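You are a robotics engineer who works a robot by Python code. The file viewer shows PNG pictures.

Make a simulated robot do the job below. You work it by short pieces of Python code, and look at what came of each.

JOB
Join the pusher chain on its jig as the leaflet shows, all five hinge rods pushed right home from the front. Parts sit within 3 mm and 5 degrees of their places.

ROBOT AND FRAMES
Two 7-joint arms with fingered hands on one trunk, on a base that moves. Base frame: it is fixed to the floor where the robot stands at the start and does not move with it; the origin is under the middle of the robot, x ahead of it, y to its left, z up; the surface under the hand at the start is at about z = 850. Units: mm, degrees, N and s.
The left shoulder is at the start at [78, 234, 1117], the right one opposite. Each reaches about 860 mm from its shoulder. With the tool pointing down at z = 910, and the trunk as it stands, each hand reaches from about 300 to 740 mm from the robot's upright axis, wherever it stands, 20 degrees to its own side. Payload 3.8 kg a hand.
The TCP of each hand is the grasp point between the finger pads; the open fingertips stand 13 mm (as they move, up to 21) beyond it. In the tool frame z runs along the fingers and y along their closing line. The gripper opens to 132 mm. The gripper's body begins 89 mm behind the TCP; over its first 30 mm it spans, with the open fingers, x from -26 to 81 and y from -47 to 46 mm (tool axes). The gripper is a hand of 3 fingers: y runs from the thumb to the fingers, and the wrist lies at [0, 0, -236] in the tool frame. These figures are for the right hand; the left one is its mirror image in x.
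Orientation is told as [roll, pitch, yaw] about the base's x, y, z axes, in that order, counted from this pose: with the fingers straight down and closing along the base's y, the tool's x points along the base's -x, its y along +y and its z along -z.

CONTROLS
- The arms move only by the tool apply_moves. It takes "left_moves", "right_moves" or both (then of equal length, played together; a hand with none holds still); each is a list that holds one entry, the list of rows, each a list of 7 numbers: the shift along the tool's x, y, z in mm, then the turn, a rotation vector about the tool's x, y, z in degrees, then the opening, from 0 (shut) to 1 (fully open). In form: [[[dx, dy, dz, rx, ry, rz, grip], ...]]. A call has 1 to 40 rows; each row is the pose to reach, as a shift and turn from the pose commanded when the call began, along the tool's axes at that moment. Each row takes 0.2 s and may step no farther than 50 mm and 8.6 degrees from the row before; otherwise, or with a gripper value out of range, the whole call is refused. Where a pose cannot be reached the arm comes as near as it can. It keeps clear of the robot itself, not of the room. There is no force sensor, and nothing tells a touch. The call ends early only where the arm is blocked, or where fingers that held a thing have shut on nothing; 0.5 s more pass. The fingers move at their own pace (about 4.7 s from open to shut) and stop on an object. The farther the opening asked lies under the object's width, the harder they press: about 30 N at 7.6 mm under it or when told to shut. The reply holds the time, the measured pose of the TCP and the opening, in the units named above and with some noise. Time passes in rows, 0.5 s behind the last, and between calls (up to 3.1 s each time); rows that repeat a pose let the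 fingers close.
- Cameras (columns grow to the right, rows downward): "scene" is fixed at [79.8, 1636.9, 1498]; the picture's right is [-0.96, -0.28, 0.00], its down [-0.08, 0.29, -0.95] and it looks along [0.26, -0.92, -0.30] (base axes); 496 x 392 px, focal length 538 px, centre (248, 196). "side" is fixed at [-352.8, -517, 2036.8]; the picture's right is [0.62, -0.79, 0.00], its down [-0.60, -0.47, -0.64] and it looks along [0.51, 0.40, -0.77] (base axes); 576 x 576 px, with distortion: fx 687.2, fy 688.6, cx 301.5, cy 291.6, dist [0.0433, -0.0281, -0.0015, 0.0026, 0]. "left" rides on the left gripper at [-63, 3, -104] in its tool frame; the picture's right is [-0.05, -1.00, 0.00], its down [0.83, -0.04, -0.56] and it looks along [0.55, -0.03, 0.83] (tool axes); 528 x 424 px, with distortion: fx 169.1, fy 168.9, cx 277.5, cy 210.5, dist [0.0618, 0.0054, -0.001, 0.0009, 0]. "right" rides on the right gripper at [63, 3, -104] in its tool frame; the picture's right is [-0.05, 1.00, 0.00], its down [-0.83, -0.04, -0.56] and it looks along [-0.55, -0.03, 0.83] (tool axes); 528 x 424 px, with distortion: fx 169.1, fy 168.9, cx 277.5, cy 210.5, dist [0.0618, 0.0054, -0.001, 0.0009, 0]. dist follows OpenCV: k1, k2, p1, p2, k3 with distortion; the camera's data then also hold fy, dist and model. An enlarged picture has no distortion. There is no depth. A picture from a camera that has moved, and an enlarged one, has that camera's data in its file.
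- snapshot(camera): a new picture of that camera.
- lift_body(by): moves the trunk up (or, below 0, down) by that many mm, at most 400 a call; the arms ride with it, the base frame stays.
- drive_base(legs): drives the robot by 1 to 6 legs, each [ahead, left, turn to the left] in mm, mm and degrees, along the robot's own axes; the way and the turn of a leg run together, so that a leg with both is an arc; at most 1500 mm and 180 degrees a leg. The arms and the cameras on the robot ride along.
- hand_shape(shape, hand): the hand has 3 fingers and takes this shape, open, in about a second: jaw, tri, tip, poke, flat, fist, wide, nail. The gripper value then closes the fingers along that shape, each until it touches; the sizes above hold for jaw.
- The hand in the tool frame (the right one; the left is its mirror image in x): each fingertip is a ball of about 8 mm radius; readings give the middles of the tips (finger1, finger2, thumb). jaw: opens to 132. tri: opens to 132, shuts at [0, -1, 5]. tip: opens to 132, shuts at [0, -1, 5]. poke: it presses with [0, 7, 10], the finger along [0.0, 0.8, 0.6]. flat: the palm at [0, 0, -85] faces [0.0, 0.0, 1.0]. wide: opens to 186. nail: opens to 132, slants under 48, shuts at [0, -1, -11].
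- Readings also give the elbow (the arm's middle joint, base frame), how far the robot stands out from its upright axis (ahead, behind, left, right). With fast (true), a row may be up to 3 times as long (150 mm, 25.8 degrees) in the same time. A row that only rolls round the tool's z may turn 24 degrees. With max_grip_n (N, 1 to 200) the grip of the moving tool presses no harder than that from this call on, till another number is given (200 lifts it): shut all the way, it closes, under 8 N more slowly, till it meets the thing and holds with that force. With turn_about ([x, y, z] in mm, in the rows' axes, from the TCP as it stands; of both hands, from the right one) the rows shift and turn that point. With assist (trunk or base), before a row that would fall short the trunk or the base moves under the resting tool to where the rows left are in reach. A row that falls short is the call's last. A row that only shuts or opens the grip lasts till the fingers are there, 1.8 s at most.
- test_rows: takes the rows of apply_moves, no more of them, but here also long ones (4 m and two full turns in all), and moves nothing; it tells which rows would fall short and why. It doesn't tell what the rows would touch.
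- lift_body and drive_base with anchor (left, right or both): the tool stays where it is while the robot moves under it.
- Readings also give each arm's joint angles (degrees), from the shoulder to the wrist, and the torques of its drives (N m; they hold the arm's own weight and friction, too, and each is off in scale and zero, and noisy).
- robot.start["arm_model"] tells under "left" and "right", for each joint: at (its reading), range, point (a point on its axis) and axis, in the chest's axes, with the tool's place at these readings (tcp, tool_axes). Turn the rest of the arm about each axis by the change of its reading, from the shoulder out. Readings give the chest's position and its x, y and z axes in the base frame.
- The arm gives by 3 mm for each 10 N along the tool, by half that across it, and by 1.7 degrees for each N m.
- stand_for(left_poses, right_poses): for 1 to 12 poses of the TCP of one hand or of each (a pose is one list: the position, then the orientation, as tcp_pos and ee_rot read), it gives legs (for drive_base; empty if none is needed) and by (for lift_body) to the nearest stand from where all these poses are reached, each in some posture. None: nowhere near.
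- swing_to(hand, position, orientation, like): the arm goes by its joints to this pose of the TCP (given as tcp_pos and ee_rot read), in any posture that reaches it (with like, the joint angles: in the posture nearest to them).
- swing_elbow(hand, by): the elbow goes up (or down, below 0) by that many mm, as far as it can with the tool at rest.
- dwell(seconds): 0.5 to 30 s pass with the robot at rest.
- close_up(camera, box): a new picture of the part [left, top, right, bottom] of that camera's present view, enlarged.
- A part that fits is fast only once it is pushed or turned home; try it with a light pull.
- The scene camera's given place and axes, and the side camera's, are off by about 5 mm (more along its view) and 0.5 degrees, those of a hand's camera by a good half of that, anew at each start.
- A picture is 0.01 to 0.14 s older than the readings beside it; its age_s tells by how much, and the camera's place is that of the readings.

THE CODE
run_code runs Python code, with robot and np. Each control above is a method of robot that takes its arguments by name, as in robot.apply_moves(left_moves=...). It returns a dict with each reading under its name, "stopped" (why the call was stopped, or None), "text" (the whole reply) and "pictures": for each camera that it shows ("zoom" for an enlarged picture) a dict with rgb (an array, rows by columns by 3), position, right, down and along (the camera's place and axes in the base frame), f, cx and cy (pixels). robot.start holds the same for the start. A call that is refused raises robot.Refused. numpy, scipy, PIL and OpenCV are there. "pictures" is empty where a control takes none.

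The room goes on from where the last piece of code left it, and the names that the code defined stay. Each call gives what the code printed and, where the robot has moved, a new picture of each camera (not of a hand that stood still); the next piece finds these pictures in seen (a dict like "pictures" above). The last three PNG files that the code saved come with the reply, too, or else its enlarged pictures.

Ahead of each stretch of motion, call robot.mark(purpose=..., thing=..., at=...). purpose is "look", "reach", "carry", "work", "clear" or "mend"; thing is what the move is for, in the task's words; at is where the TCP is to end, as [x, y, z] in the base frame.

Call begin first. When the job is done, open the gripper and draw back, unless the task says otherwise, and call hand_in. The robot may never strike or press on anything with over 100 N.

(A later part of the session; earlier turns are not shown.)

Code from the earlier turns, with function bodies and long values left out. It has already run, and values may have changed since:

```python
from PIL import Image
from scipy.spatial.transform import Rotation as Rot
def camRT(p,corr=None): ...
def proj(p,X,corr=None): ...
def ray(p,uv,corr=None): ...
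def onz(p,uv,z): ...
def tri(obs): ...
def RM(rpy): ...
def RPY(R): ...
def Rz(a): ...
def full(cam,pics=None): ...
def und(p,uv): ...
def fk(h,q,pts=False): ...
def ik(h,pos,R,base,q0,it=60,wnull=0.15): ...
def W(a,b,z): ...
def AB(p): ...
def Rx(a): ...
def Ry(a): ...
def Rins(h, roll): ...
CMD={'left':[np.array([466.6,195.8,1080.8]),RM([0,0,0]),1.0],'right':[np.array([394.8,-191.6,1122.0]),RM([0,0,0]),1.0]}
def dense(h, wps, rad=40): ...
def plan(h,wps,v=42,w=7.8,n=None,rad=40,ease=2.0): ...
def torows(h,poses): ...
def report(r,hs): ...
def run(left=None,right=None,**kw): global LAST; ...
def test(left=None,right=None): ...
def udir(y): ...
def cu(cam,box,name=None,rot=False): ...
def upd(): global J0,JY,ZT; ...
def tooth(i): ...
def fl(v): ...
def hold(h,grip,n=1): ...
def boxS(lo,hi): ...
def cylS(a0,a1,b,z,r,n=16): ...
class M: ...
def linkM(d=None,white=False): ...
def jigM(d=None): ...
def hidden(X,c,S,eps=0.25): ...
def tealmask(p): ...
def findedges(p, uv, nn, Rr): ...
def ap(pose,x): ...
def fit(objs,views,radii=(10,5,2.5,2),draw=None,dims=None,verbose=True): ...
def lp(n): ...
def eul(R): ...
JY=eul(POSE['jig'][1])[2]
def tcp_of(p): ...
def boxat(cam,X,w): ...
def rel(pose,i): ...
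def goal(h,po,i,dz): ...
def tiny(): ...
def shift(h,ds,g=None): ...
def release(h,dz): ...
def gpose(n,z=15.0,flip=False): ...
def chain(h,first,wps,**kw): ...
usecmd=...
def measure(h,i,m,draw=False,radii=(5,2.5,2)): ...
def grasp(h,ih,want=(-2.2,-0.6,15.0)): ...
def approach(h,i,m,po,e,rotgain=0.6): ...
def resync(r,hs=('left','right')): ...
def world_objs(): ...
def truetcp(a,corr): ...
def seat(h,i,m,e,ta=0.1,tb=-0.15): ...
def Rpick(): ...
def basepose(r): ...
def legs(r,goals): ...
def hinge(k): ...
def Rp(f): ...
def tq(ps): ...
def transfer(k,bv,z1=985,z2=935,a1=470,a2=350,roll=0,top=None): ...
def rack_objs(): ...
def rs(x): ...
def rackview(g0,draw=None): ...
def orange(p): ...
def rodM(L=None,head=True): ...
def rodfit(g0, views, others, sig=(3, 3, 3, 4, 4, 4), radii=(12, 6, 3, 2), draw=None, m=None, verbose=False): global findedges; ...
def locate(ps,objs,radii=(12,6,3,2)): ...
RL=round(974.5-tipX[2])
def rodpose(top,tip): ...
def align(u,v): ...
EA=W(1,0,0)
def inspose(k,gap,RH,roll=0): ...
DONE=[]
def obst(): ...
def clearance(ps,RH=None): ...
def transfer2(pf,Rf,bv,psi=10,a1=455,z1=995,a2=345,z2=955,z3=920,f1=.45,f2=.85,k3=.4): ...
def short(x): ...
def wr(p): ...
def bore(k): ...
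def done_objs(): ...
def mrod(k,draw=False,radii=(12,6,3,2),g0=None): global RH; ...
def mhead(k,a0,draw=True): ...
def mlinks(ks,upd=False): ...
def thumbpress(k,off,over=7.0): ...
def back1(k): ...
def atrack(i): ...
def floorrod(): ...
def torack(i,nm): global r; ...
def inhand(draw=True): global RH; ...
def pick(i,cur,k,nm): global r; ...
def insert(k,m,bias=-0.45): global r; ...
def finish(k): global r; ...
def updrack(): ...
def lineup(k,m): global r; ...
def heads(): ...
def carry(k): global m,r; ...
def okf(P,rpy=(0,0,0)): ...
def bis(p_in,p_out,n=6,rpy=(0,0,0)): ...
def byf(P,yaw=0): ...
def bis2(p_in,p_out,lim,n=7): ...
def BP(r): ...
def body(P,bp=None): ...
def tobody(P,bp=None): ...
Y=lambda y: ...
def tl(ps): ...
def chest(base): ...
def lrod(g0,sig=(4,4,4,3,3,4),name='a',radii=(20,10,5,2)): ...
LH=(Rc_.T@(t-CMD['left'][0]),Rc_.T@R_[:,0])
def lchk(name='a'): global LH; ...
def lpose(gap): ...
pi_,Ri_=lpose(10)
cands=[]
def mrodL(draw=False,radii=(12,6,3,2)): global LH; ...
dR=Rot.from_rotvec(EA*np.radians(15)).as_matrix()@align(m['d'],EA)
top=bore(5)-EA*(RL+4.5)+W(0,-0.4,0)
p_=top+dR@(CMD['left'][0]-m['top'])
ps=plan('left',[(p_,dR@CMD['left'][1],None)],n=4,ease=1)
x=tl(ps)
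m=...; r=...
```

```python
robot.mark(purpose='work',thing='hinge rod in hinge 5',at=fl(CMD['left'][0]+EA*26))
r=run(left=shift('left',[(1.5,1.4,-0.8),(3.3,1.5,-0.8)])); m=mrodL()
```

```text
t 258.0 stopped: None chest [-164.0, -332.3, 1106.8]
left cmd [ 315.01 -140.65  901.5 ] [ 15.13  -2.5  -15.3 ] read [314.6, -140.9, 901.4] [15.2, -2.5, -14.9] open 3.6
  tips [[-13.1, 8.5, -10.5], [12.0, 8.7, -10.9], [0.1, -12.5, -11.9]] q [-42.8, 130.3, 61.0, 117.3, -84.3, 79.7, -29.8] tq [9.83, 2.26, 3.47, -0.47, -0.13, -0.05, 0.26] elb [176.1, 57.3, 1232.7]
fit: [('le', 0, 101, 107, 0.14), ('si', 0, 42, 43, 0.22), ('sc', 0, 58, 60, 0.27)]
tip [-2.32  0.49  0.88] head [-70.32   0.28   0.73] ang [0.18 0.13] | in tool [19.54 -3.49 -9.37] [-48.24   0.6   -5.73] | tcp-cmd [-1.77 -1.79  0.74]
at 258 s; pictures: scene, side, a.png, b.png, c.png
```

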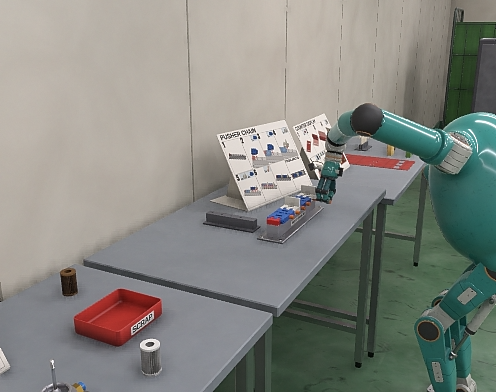

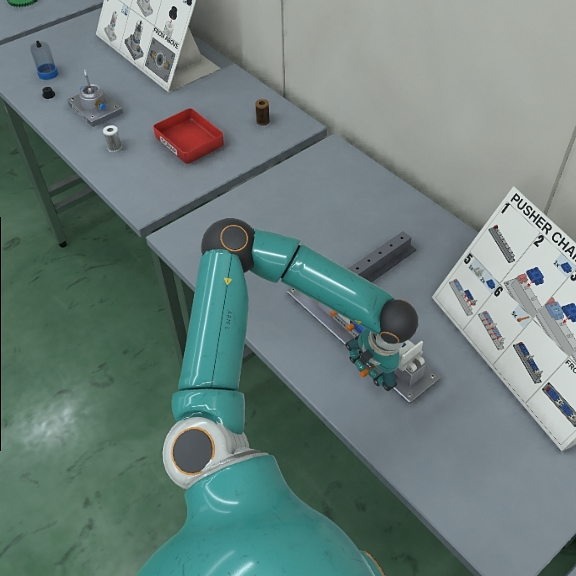

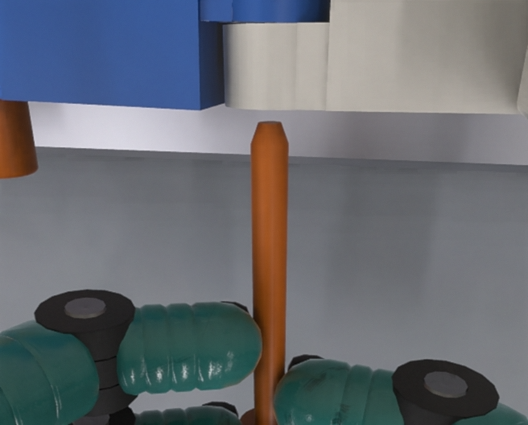

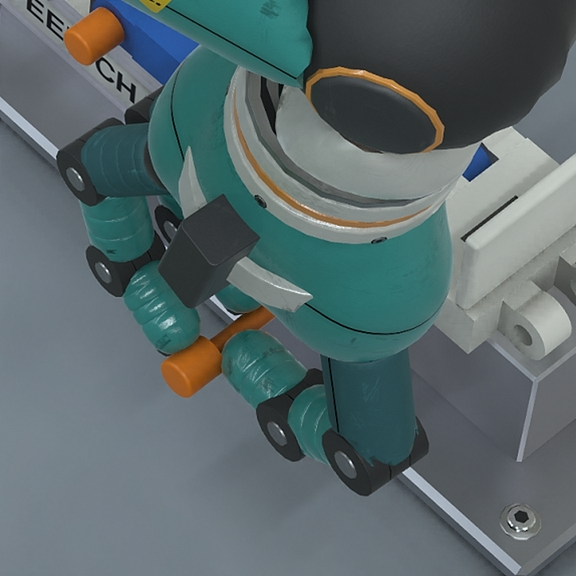

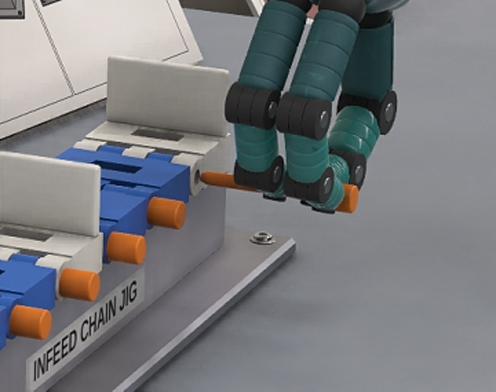

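```python
r=run(left=shift('left',[(1.2,-.15,-0.6),(3.2,-.15,-0.65),(5.8,-.15,-.65),(8.3,-.15,-.65)])); m=mrodL()
```

```text
t 259.2 stopped: None chest [-164.0, -332.3, 1106.8]
left cmd [ 323.13 -142.37  900.85] [ 15.13  -2.5  -15.3 ] read [323.2, -141.9, 901.5] [15.2, -2.4, -15.1] open 3.5
  tips [[-12.3, 7.4, -11.2], [12.0, 8.7, -10.9], [0.1, -12.5, -11.9]] q [-43.0, 131.3, 60.8, 115.2, -83.9, 79.3, -31.1] tq [10.16, 2.26, 3.77, -0.82, -0.05, -0.05, 0.2] elb [182.4, 54.6, 1234.6]
fit: [('le', 0, 80, 82, 0.16), ('si', 0, 41, 43, 0.41), ('sc', 0, 41, 41, 0.16)]
tip [6.63 0.49 0.16] head [-61.36   0.25   0.67] ang [ 0.2  -0.43] | in tool [19.52 -3.42 -9.48] [-48.21   0.4   -4.77] | tcp-cmd [-1.08 -1.75  1.31]
at 259 s; pictures: scene, left, side, a.png, b.png, c.png
```

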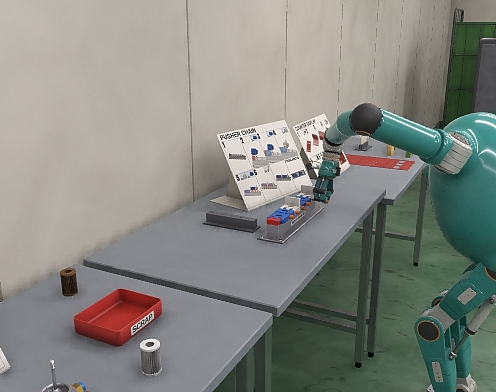

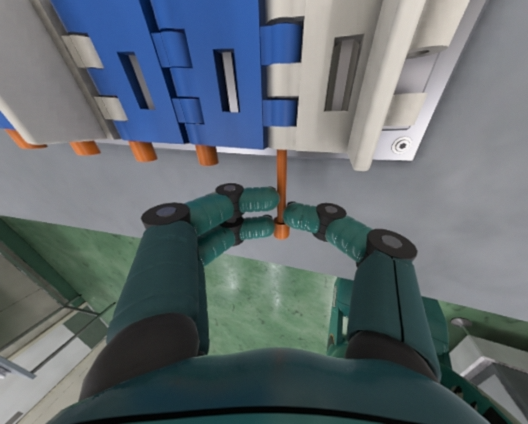

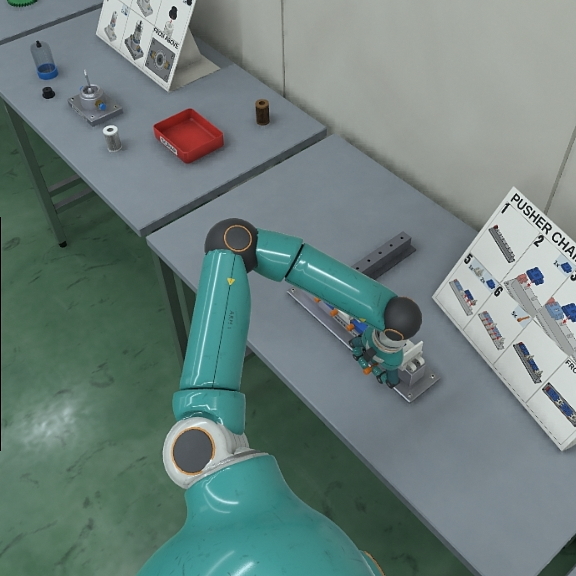

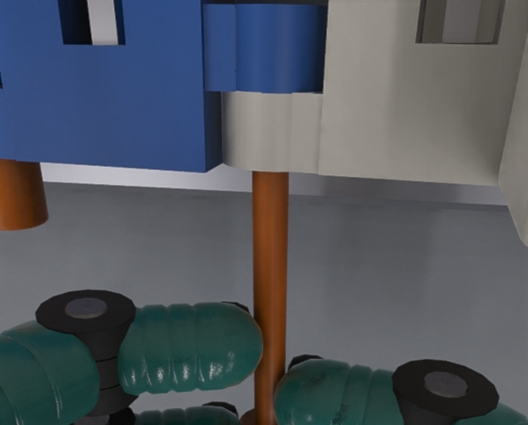

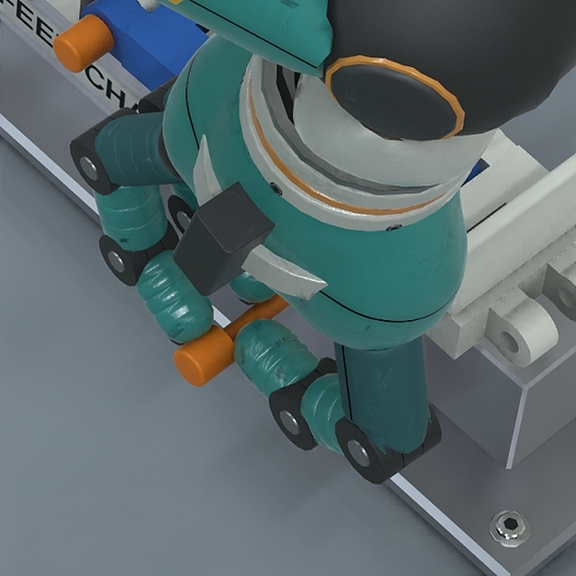

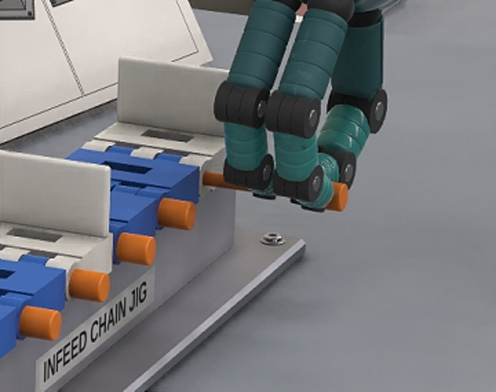

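```python
r=run(left=shift('left',[(2.5,-.25,-0.6),(6,-.25,-0.7),(10,-.25,-.7),(14,-.25,-.7),(16.6,-.25,-.7)])); m=mrodL()
```

```text
t 260.4 stopped: None chest [-164.0, -332.3, 1106.8]
left cmd [ 339.38 -145.76  900.15] [ 15.13  -2.5  -15.3 ] read [339.6, -145.7, 901.3] [15.3, -2.4, -15.1] open 2.7
  tips [[-12.2, 6.8, -11.0], [12.0, 8.7, -10.9], [0.1, -12.5, -11.9]] q [-43.5, 133.1, 60.5, 111.4, -83.1, 78.5, -33.4] tq [10.52, 0.99, 3.63, -1.04, -0.05, -0.06, 0.17] elb [185.4, 44.3, 1232.7]
fit: [('le', 0, 46, 50, 0.13), ('si', 0, 44, 46, 0.25), ('sc', 0, 19, 19, 0.19)]
tip [22.86  0.16 -1.16] head [-45.13   0.44   0.01] ang [-0.23 -0.99] | in tool [19.11 -3.59 -9.66] [-48.59   0.03  -4.43] | tcp-cmd [-1.81 -1.16  1.2 ]
at 261 s; pictures: scene, left, side, a.png, b.png, c.png
```

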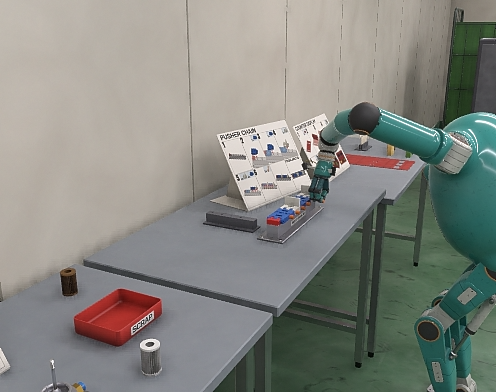

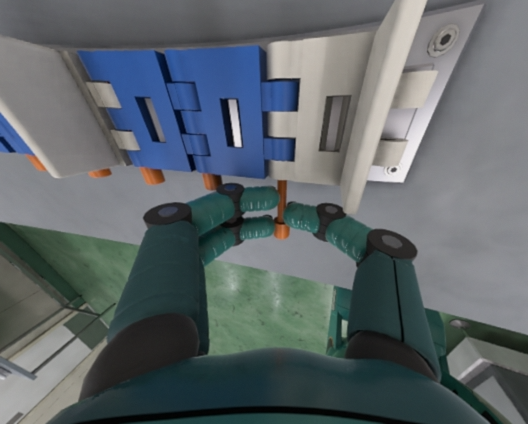

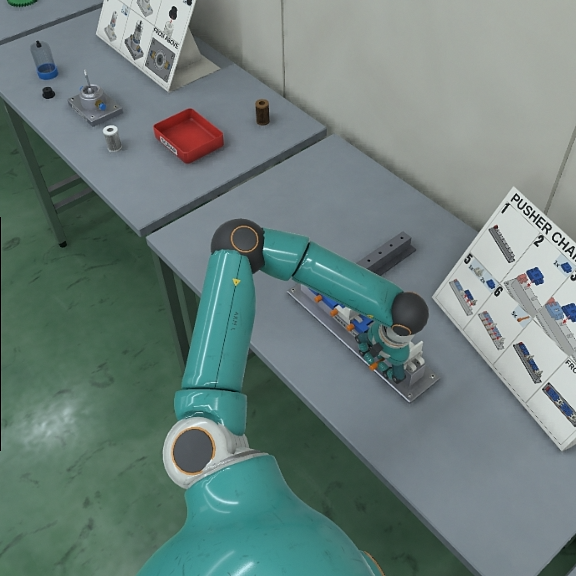

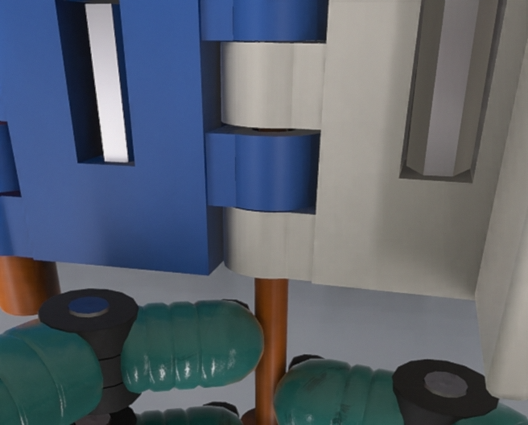

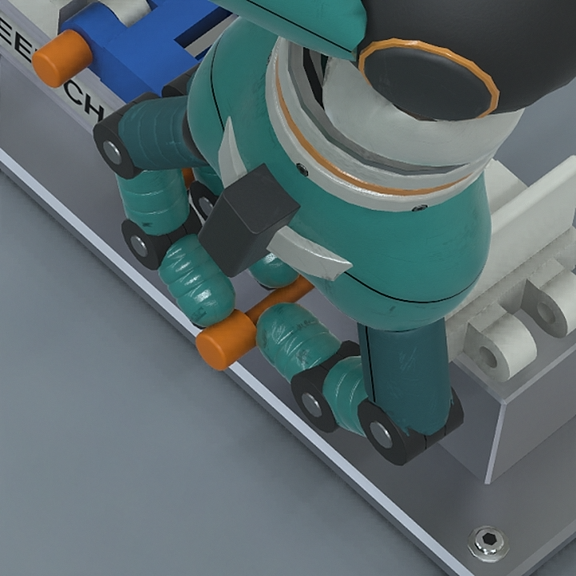

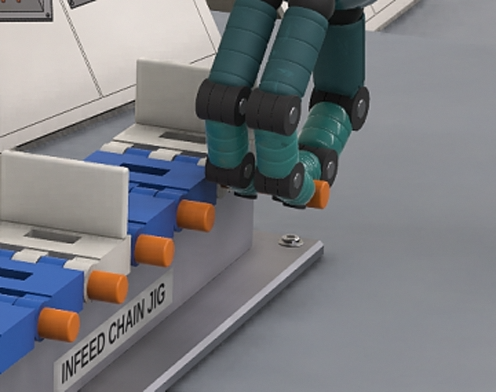

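```python
p0,Rc_,_=CMD['left']; g=19/132
r=run(left=[(p0,Rc_,g),(p0+Rc_@np.array([0,-1.6,0]),Rc_,g)])
def mheadL(a0,k=5):
    g=hinge(k)+EA*a0*.6; s=cu('side',boxat('side',g,70)); c=cu('scene',boxat('scene',g,60))
    a=usecmd(cu('left',[205,150,355,270])); b=usecmd(cu('left',[110,20,430,277])); tp,tR=locate([a,b],world_objs()+done_objs())
    f=rodfit((bore(k)+EA*a0,Rz(JY)),[a,s,c],world_objs(),sig=(3,2,2,1,1,1),radii=(12,6,3,2),verbose=True)
    t=f['poses'][0][0]; print('head top',AB(t-bore(k)),'in tool',tR.T@(t-tp),'tcp-cmd',AB(tp-CMD['left'][0]),'tcp',AB(tp-bore(k)),'tips',[AB(tp+tR@np.array(v)-bore(k)) for v in r['left_fingertips']])
    for p,n_ in ((a,'a'),(s,'b'),(c,'c')): Image.fromarray(p['rgb']).save(n_+'.png')
    return AB(t-bore(k)),tp-CMD['left'][0]
hd,off=mheadL(-45)
```

```text
t 264.2 stopped: None chest [-164.0, -332.3, 1106.8]
left cmd [ 338.99 -147.26  899.73] [ 15.13  -2.5  -15.3 ] read [339.8, -146.4, 900.9] [15.3, -2.4, -15.1] open 16.8
  tips [[-12.0, 17.9, -10.1], [12.0, 17.2, -10.0], [-0.2, -18.1, -11.7]] q [-43.5, 133.3, 60.5, 111.3, -83.1, 78.5, -33.3] tq [10.94, 2.05, 4.01, -0.91, -0.06, -0.14, 0.22] elb [185.4, 44.3, 1232.7]
fit: [('le', 0, 83, 85, 0.22), ('si', 0, 78, 80, 0.22), ('sc', 0, 30, 30, 0.21)]
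head top [-45.36   1.2   -2.52] in tool [20.08 -2.79 -6.83] tcp-cmd [-1.2  -0.42  1.66] tcp [-24.76   4.14  -7.5 ] tips [array([-12.33,  17.87,   7.44]), array([-36.28,  19.03,   6.11]), array([-26.4 , -16.33,  -0.94])]
at 264 s; pictures: scene, left, side, a.png, b.png, c.png
```

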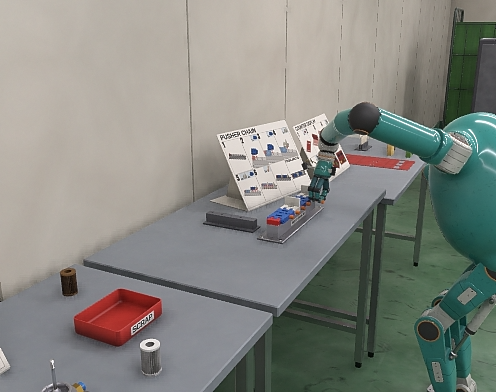

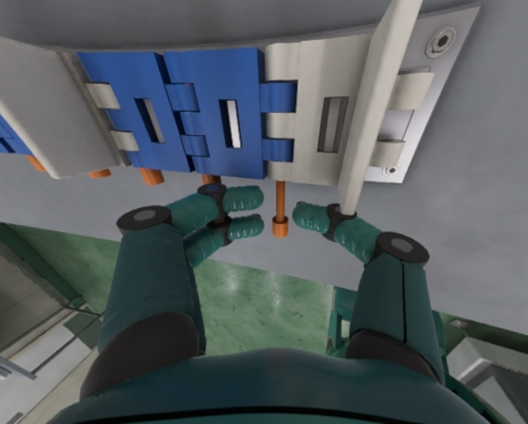

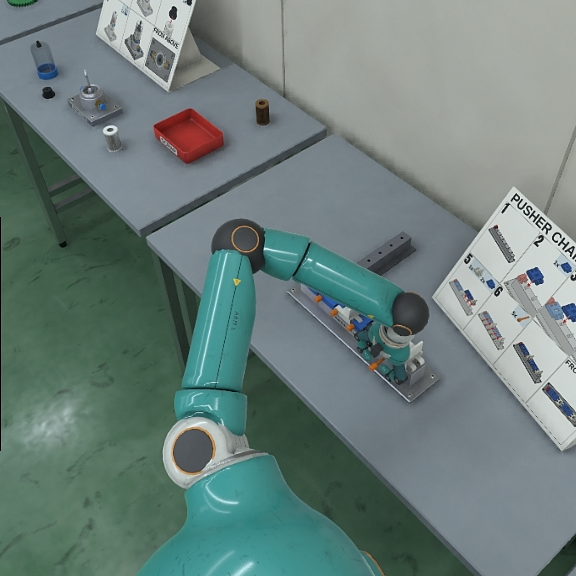

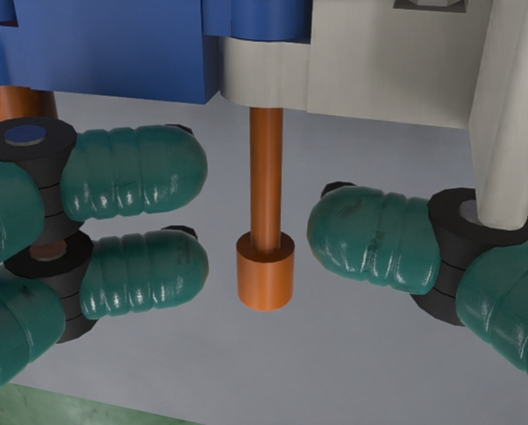

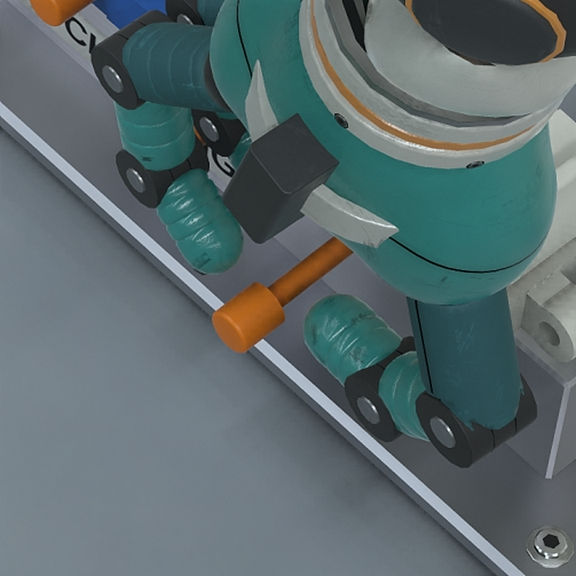

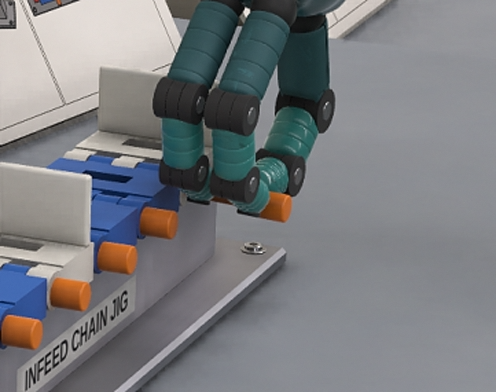

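```python
p0,R0,g=CMD['left']; Rn=Rz(6)@R0; F1=np.array([-12.,17.6,-10.2])
fp=lambda a_,b_,z_,k=5: bore(k)+W(a_,b_,z_)-Rn@F1-off
ps=plan('left',[(p0+W(-47,0,2),Rz(2)@R0,None),(fp(-59,0.3,-1.3),Rn,None),(fp(-54,0.3,-1.3),None,None)],v=17,rad=5,ease=1)
ps+=[(fp(a_,0.3,-1.1),Rn,g) for a_ in (-50.5,-47)]
x=tl(ps); print(x,[fl(AB(p+R_@F1+off-bore(5))) for p,R_,_ in ps])
if x=='ok':
    robot.mark(purpose='work',thing='hinge rod in hinge 5',at=fl(fp(-21,0,0)))
    r=run(left=ps); hd,off=mheadL(-39)
```

```text
ok [[-19.6, 17.6, 7.8], [-33.7, 17.8, 8.4], [-47.9, 17.9, 8.9], [-59.6, 14.4, 7.3], [-59.0, 2.8, 0.2], [-54.0, 0.3, -1.3], [-50.5, 0.3, -1.1], [-47.0, 0.3, -1.1]]
t 266.2 stopped: None chest [-164.2, -332.3, 1107.2]
left cmd [ 302.9  -159.11  891.18] [0. 0. 6.] read [305.1, -160.3, 891.3] [15.5, -2.4, -9.3] open 16.8
  tips [[-12.0, 17.9, -10.1], [12.0, 17.2, -10.0], [-0.2, -18.1, -11.7]] q [-44.5, 134.5, 61.7, 116.9, -82.9, 79.1, -21.2] tq [11.71, 1.06, 3.33, -0.76, -0.1, 0.07, 0.22] elb [188.3, 37.5, 1235.4]
fit: [('le', 0, 40, 47, 0.45), ('sc', 0, 64, 68, 0.29)]
head top [-37.82   0.73  -1.6 ] in tool [-20.23  19.27  -9.36] tcp-cmd [-0.28 -1.96  1.17] tcp [-57.03 -15.89 -16.54] tips [array([-46.01,  -1.03,  -1.57]), array([-69.95,  -2.35,  -2.77]), array([-56.5 , -36.45, -10.1 ])]
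at 266 s; pictures: scene, left, side, a.png, b.png, c.png
```

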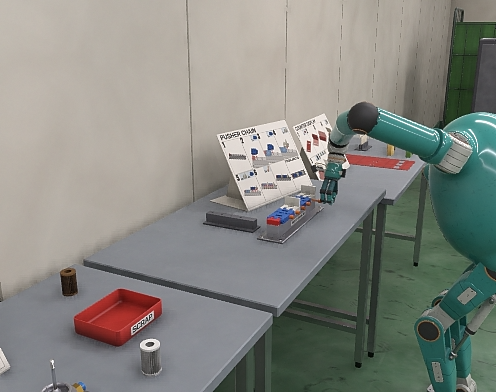

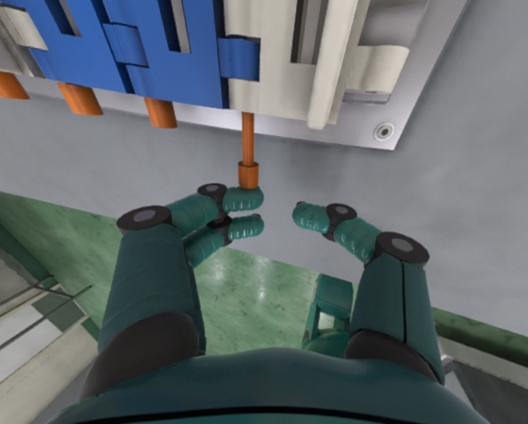

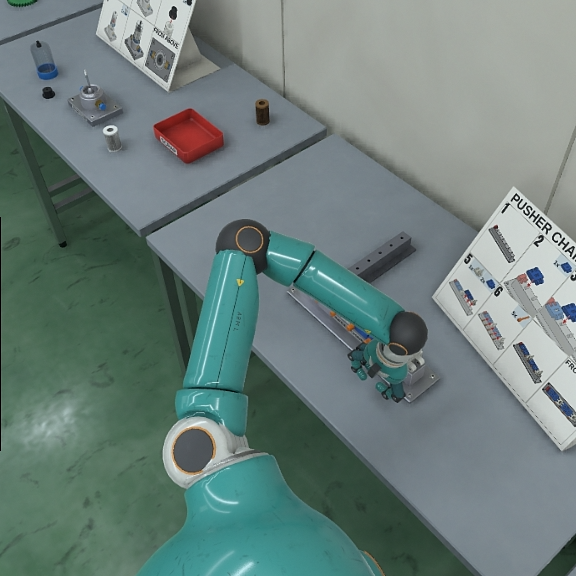

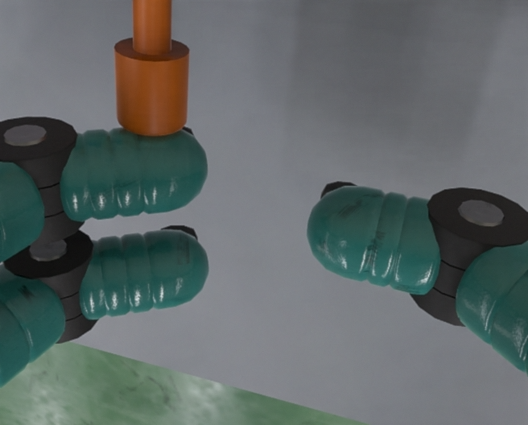

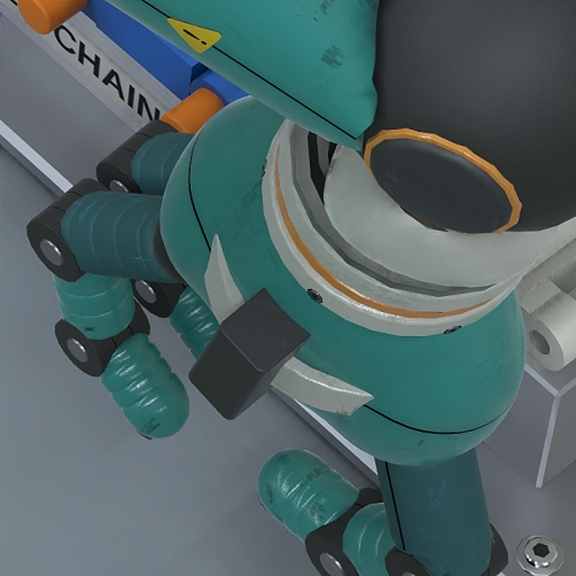

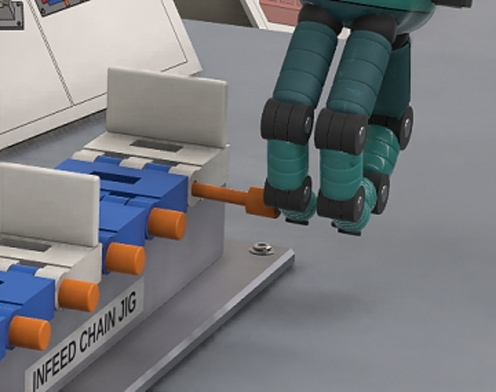

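```python
R0=np.diag([-1.,1,-1]); print(RPY(CMD['left'][1]))
ps=shift('left',[(2.5,.1,.3),(6,.2,.6),(10.5,.3,.9),(15,.3,1.1),(19,.3,1.1),(22.5,.3,1.1),(25,.3,1.1)]); x=tl(ps); print(x)
if x=='ok': r=run(left=ps); hd,off=mheadL(-13.3)
```

```text
[15.13 -2.5  -9.3 ]
ok
t 267.9 stopped: None chest [-164.2, -332.3, 1107.2]
left cmd [ 327.5  -163.56  892.28] [15.13 -2.5  -9.3 ] read [328.9, -163.6, 893.0] [15.5, -2.3, -9.4] open 16.8
  tips [[-12.0, 17.9, -10.1], [12.0, 17.2, -10.0], [-0.2, -18.1, -11.7]] q [-44.9, 136.7, 61.3, 111.2, -81.6, 78.5, -25.1] tq [11.06, 0.76, 3.63, -0.82, -0.11, -0.09, 0.22] elb [194.4, 25.8, 1235.8]
fit: [('le', 0, 24, 29, 0.74), ('sc', 0, 24, 29, 0.41)]
head top [-13.31   0.34  -0.2 ] in tool [-20.24  18.08  -9.5 ] tcp-cmd [-0.81 -1.5   1.68] tcp [-32.56 -15.12 -14.93] tips [array([-21.55,  -0.25,   0.03]), array([-45.49,  -1.61,  -1.14]), array([-31.98, -35.69,  -8.51])]
at 268 s; pictures: scene, left, side, a.png, b.png, c.png
```

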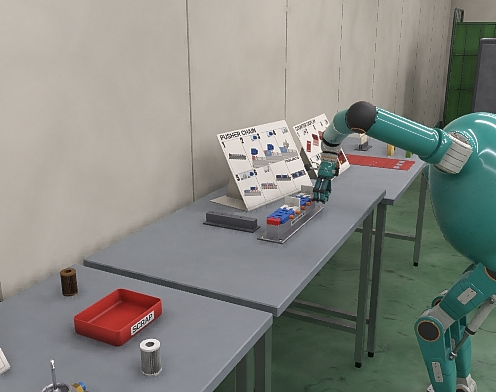

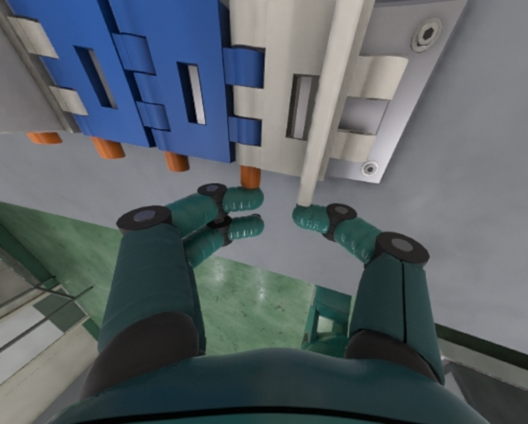

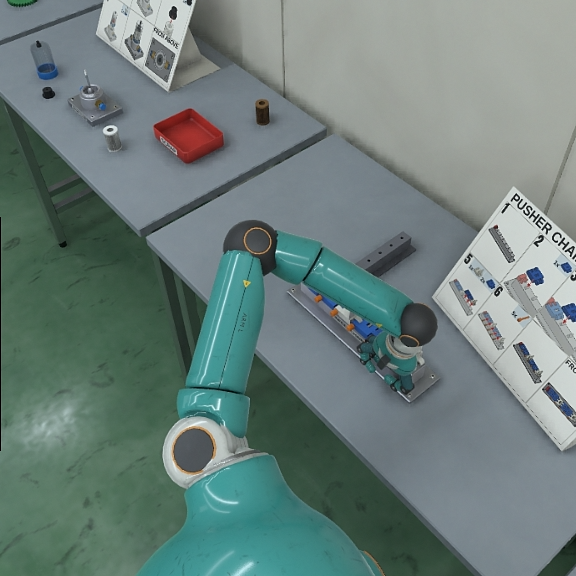

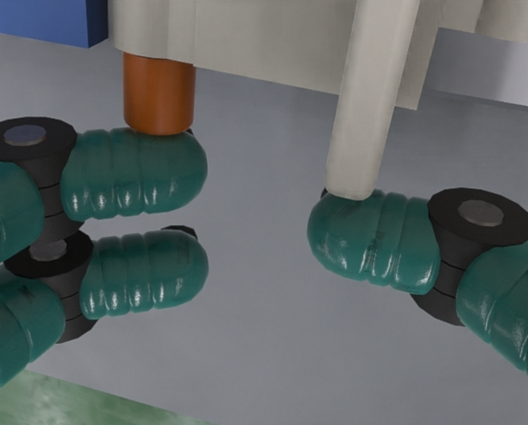

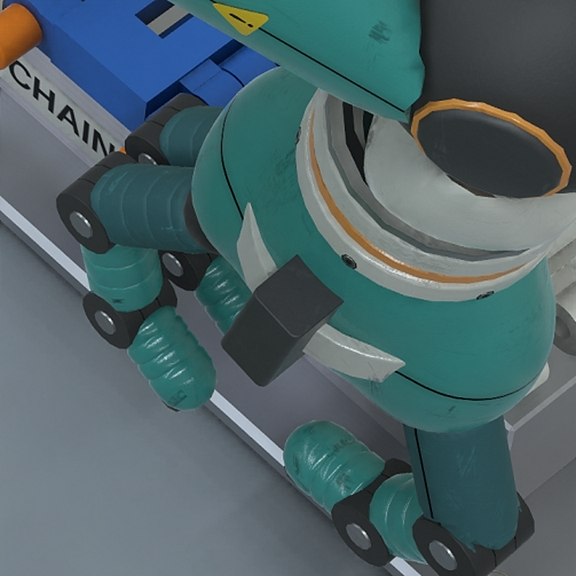

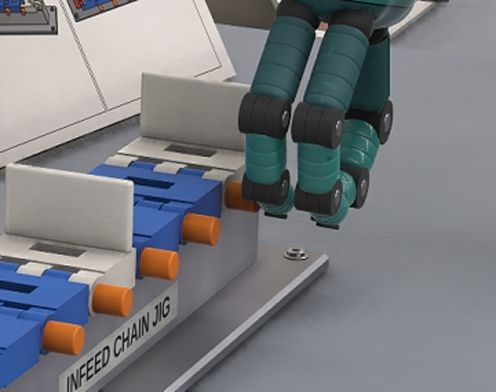

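```python
r=run(left=shift('left',[(2,0,0),(3.6,0,0)])); hd,off2=mheadL(-12.5); DONE.append(5)
```

```text
t 269.0 stopped: None chest [-164.5, -332.2, 1107.2]
left cmd [ 331.04 -164.24  892.28] [15.13 -2.5  -9.3 ] read [331.3, -165.4, 893.0] [15.4, -2.4, -9.3] open 17.1
  tips [[-11.9, 17.8, -10.9], [12.0, 17.2, -10.0], [-0.2, -18.1, -11.7]] q [-45.1, 137.2, 61.2, 110.4, -81.5, 78.3, -25.4] tq [12.31, 0.26, 3.61, -0.94, -0.64, -0.29, 0.16] elb [196.4, 24.6, 1234.1]
fit: [('le', 0, 17, 20, 0.5), ('sc', 0, 11, 12, 0.16)]
head top [-11.92   0.38  -0.21] in tool [-18.6   18.11 -10.27] tcp-cmd [-1.33 -1.21  0.92] tcp [-29.48 -14.83 -15.69] tips [array([-18.62,  -0.28,   0.05]), array([-42.44,  -1.32,  -1.94]), array([-28.93, -35.4 ,  -9.27])]
at 269 s; pictures: scene, left, side, a.png, b.png, c.png
```

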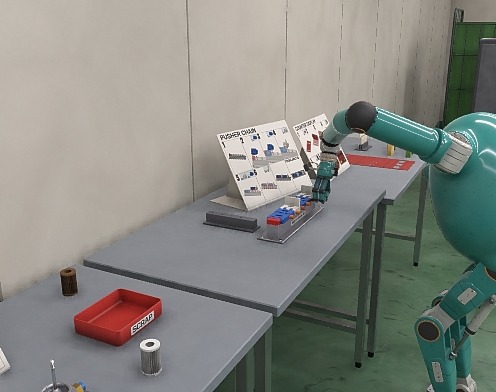

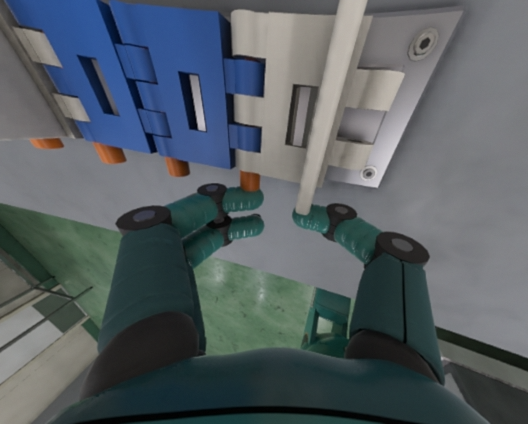

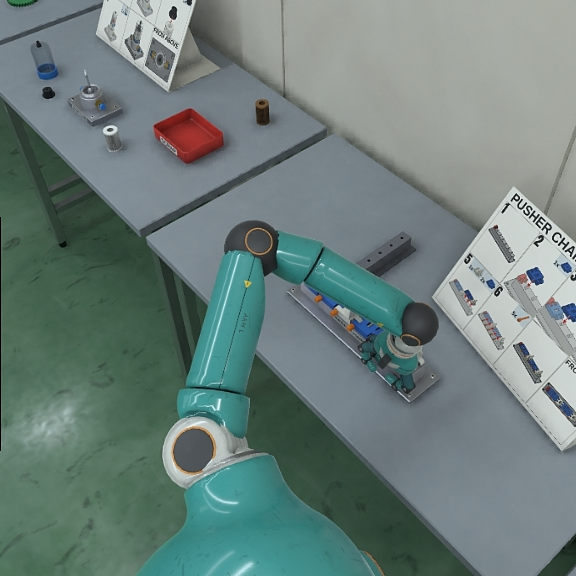

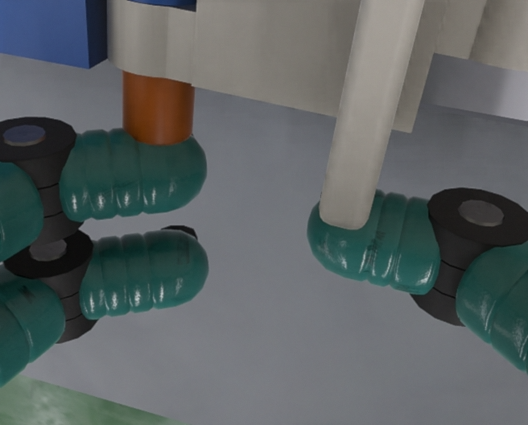

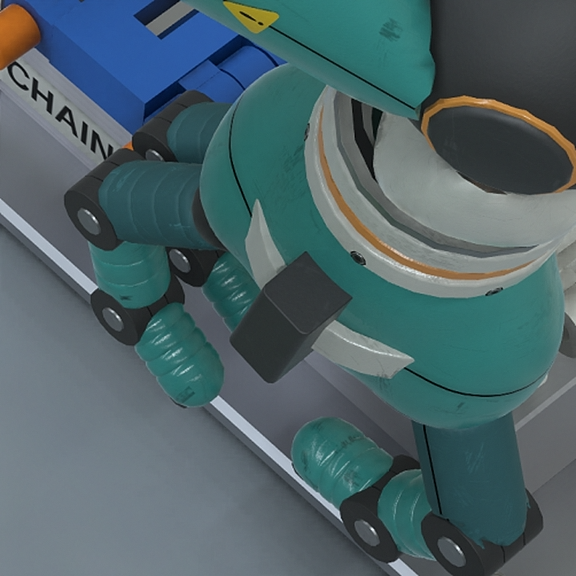

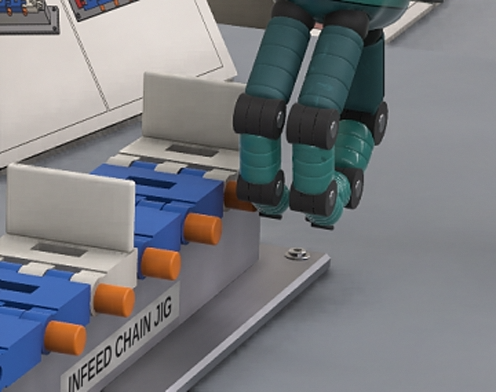

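```python
p0,Rn,g=CMD['left']; co=AB(Rn@np.array([-63,3,-104.])); print(co)
pe=W(AB(hinge(3))[0]-co[0]-1.5,AB(hinge(3))[1]+5,897)
ps=plan('left',[(p0-EA*24,None,None),(pe,None,None)],v=28,rad=15,ease=1.5); x=tl(ps); print(x,len(ps),AB(pe))
if x=='ok':
    robot.mark(purpose='clear',thing='hinge rod in hinge 5',at=fl(pe))
    r=run(left=ps)
    a=usecmd(cu('left',[40,0,528,392],'a')); tp,tR=locate([a],world_objs()+done_objs())
    tiles=[]
    for k in range(1,6):
        p=cu('left',boxat('left',hinge(k)-EA*2,70)); tiles.append(p['rgb'][:, 88:440])
    Image.fromarray(np.hstack(tiles)).save('b.png')
    c=cu('scene',boxat('scene',hinge(3),75),'c')
```

```text
[ 59.2  -22.58 103.83]
ok 7 [323.68  19.71 897.  ]
t 271.3 stopped: None chest [-164.2, -332.3, 1107.2]
left cmd [321.55 -42.06 897.  ] [15.13 -2.5  -9.3 ] read [322.1, -43.3, 896.3] [15.3, -2.4, -9.4] open 17.6
  tips [[-11.3, 16.9, -9.8], [12.0, 17.2, -10.0], [-0.5, -19.3, -12.5]] q [-39.6, 115.5, 54.7, 117.0, -89.0, 82.2, -38.1] tq [7.21, 4.41, 3.84, -0.16, -0.21, -0.02, 0.27] elb [125.5, 120.8, 1211.1]
at 271 s; pictures: scene, left, side, a.png, b.png, c.png
```

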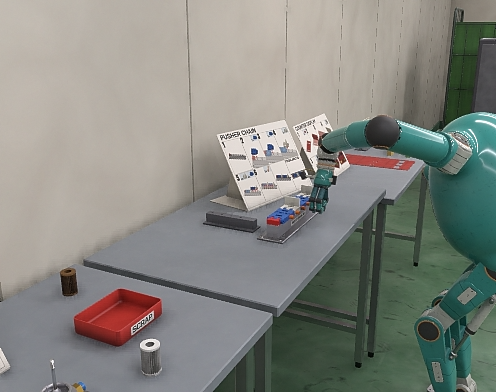

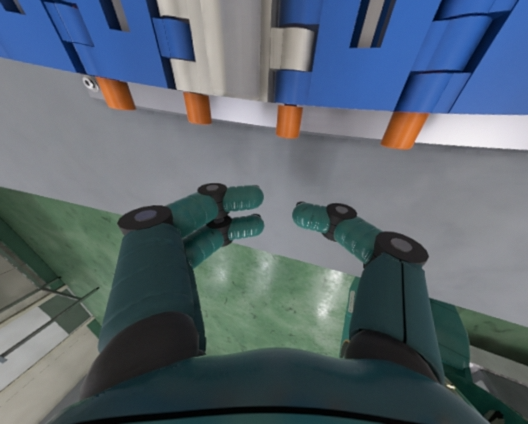

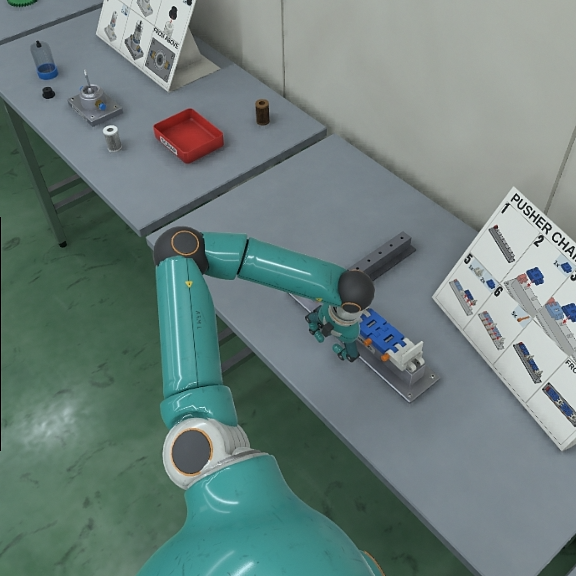

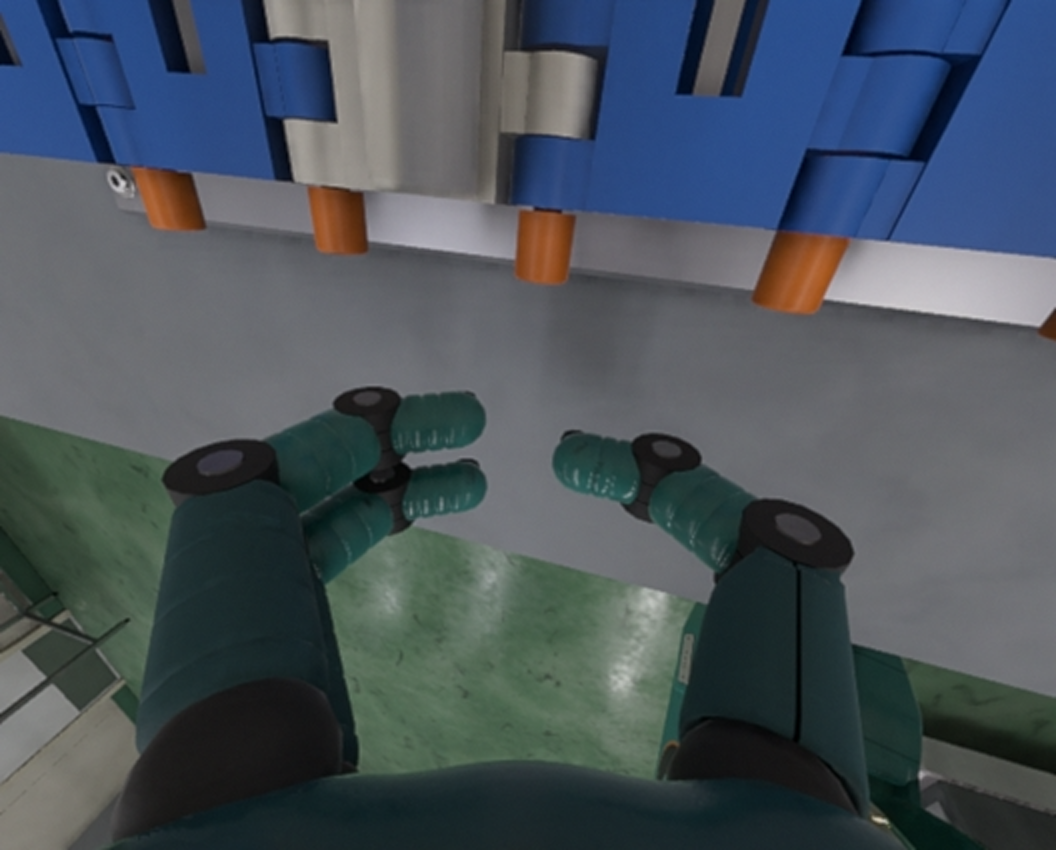

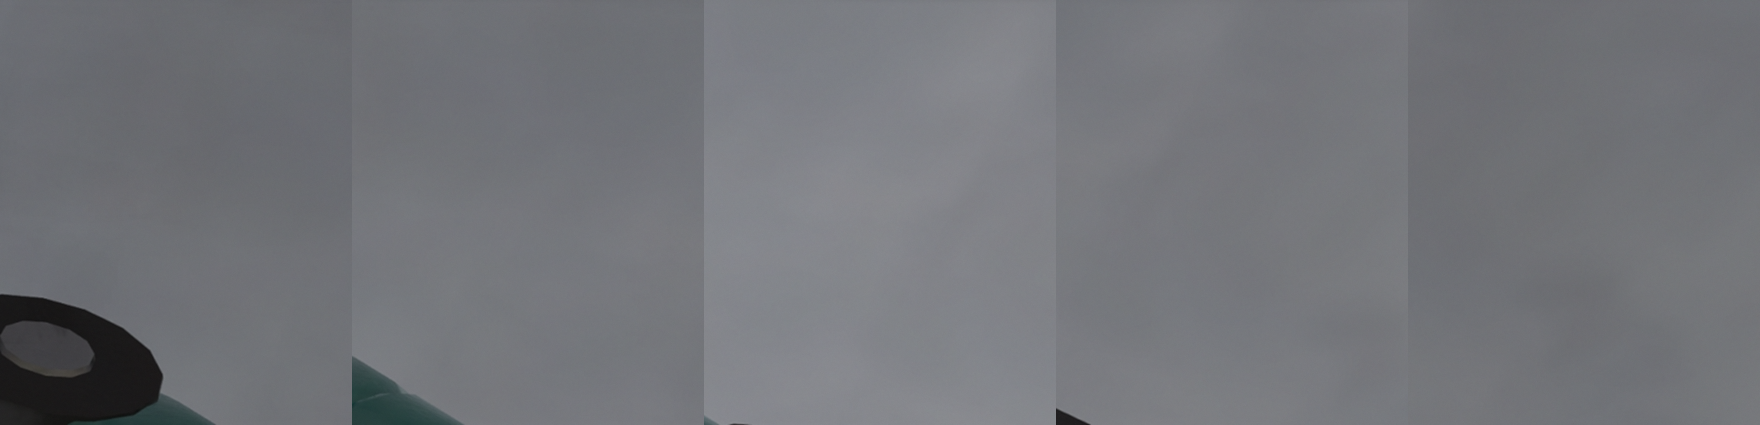

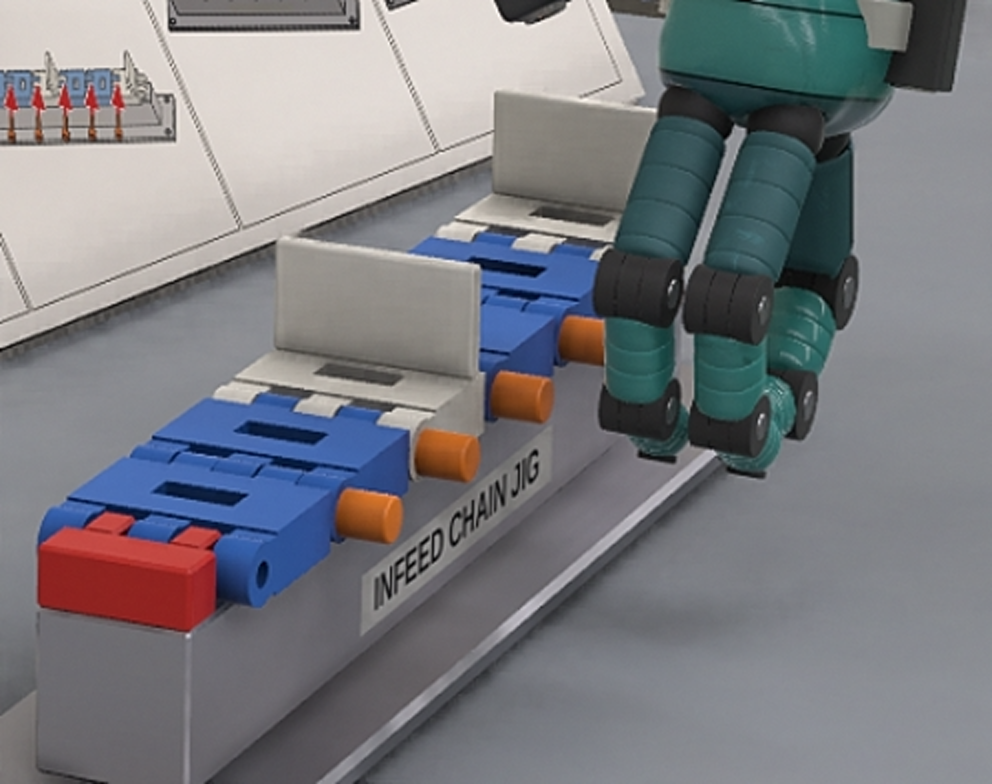

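```python
def tile(cs,name='b',w=88):
    Image.fromarray(np.hstack([cu('left',[x-w/2,y-w*.4,x+w/2,y+w*.4])['rgb'][:420,60:468] for x,y in cs])).save(name+'.png')
tile([(114,85),(197,100),(290,112),(405,122)])
s=cu('side',boxat('side',hinge(5)+W(0,20,0),70),'a'); mlinks([5,6],upd=True)
```

```text
link 5 (array([0.31, 0.44, 0.02]), array([ 0.07, -0.08, -0.03]))
link 6 (array([ 0.19,  0.3 , -0.06]), array([ 0.37,  0.05, -1.47]))
at 271 s; pictures: b.png, a.png
```

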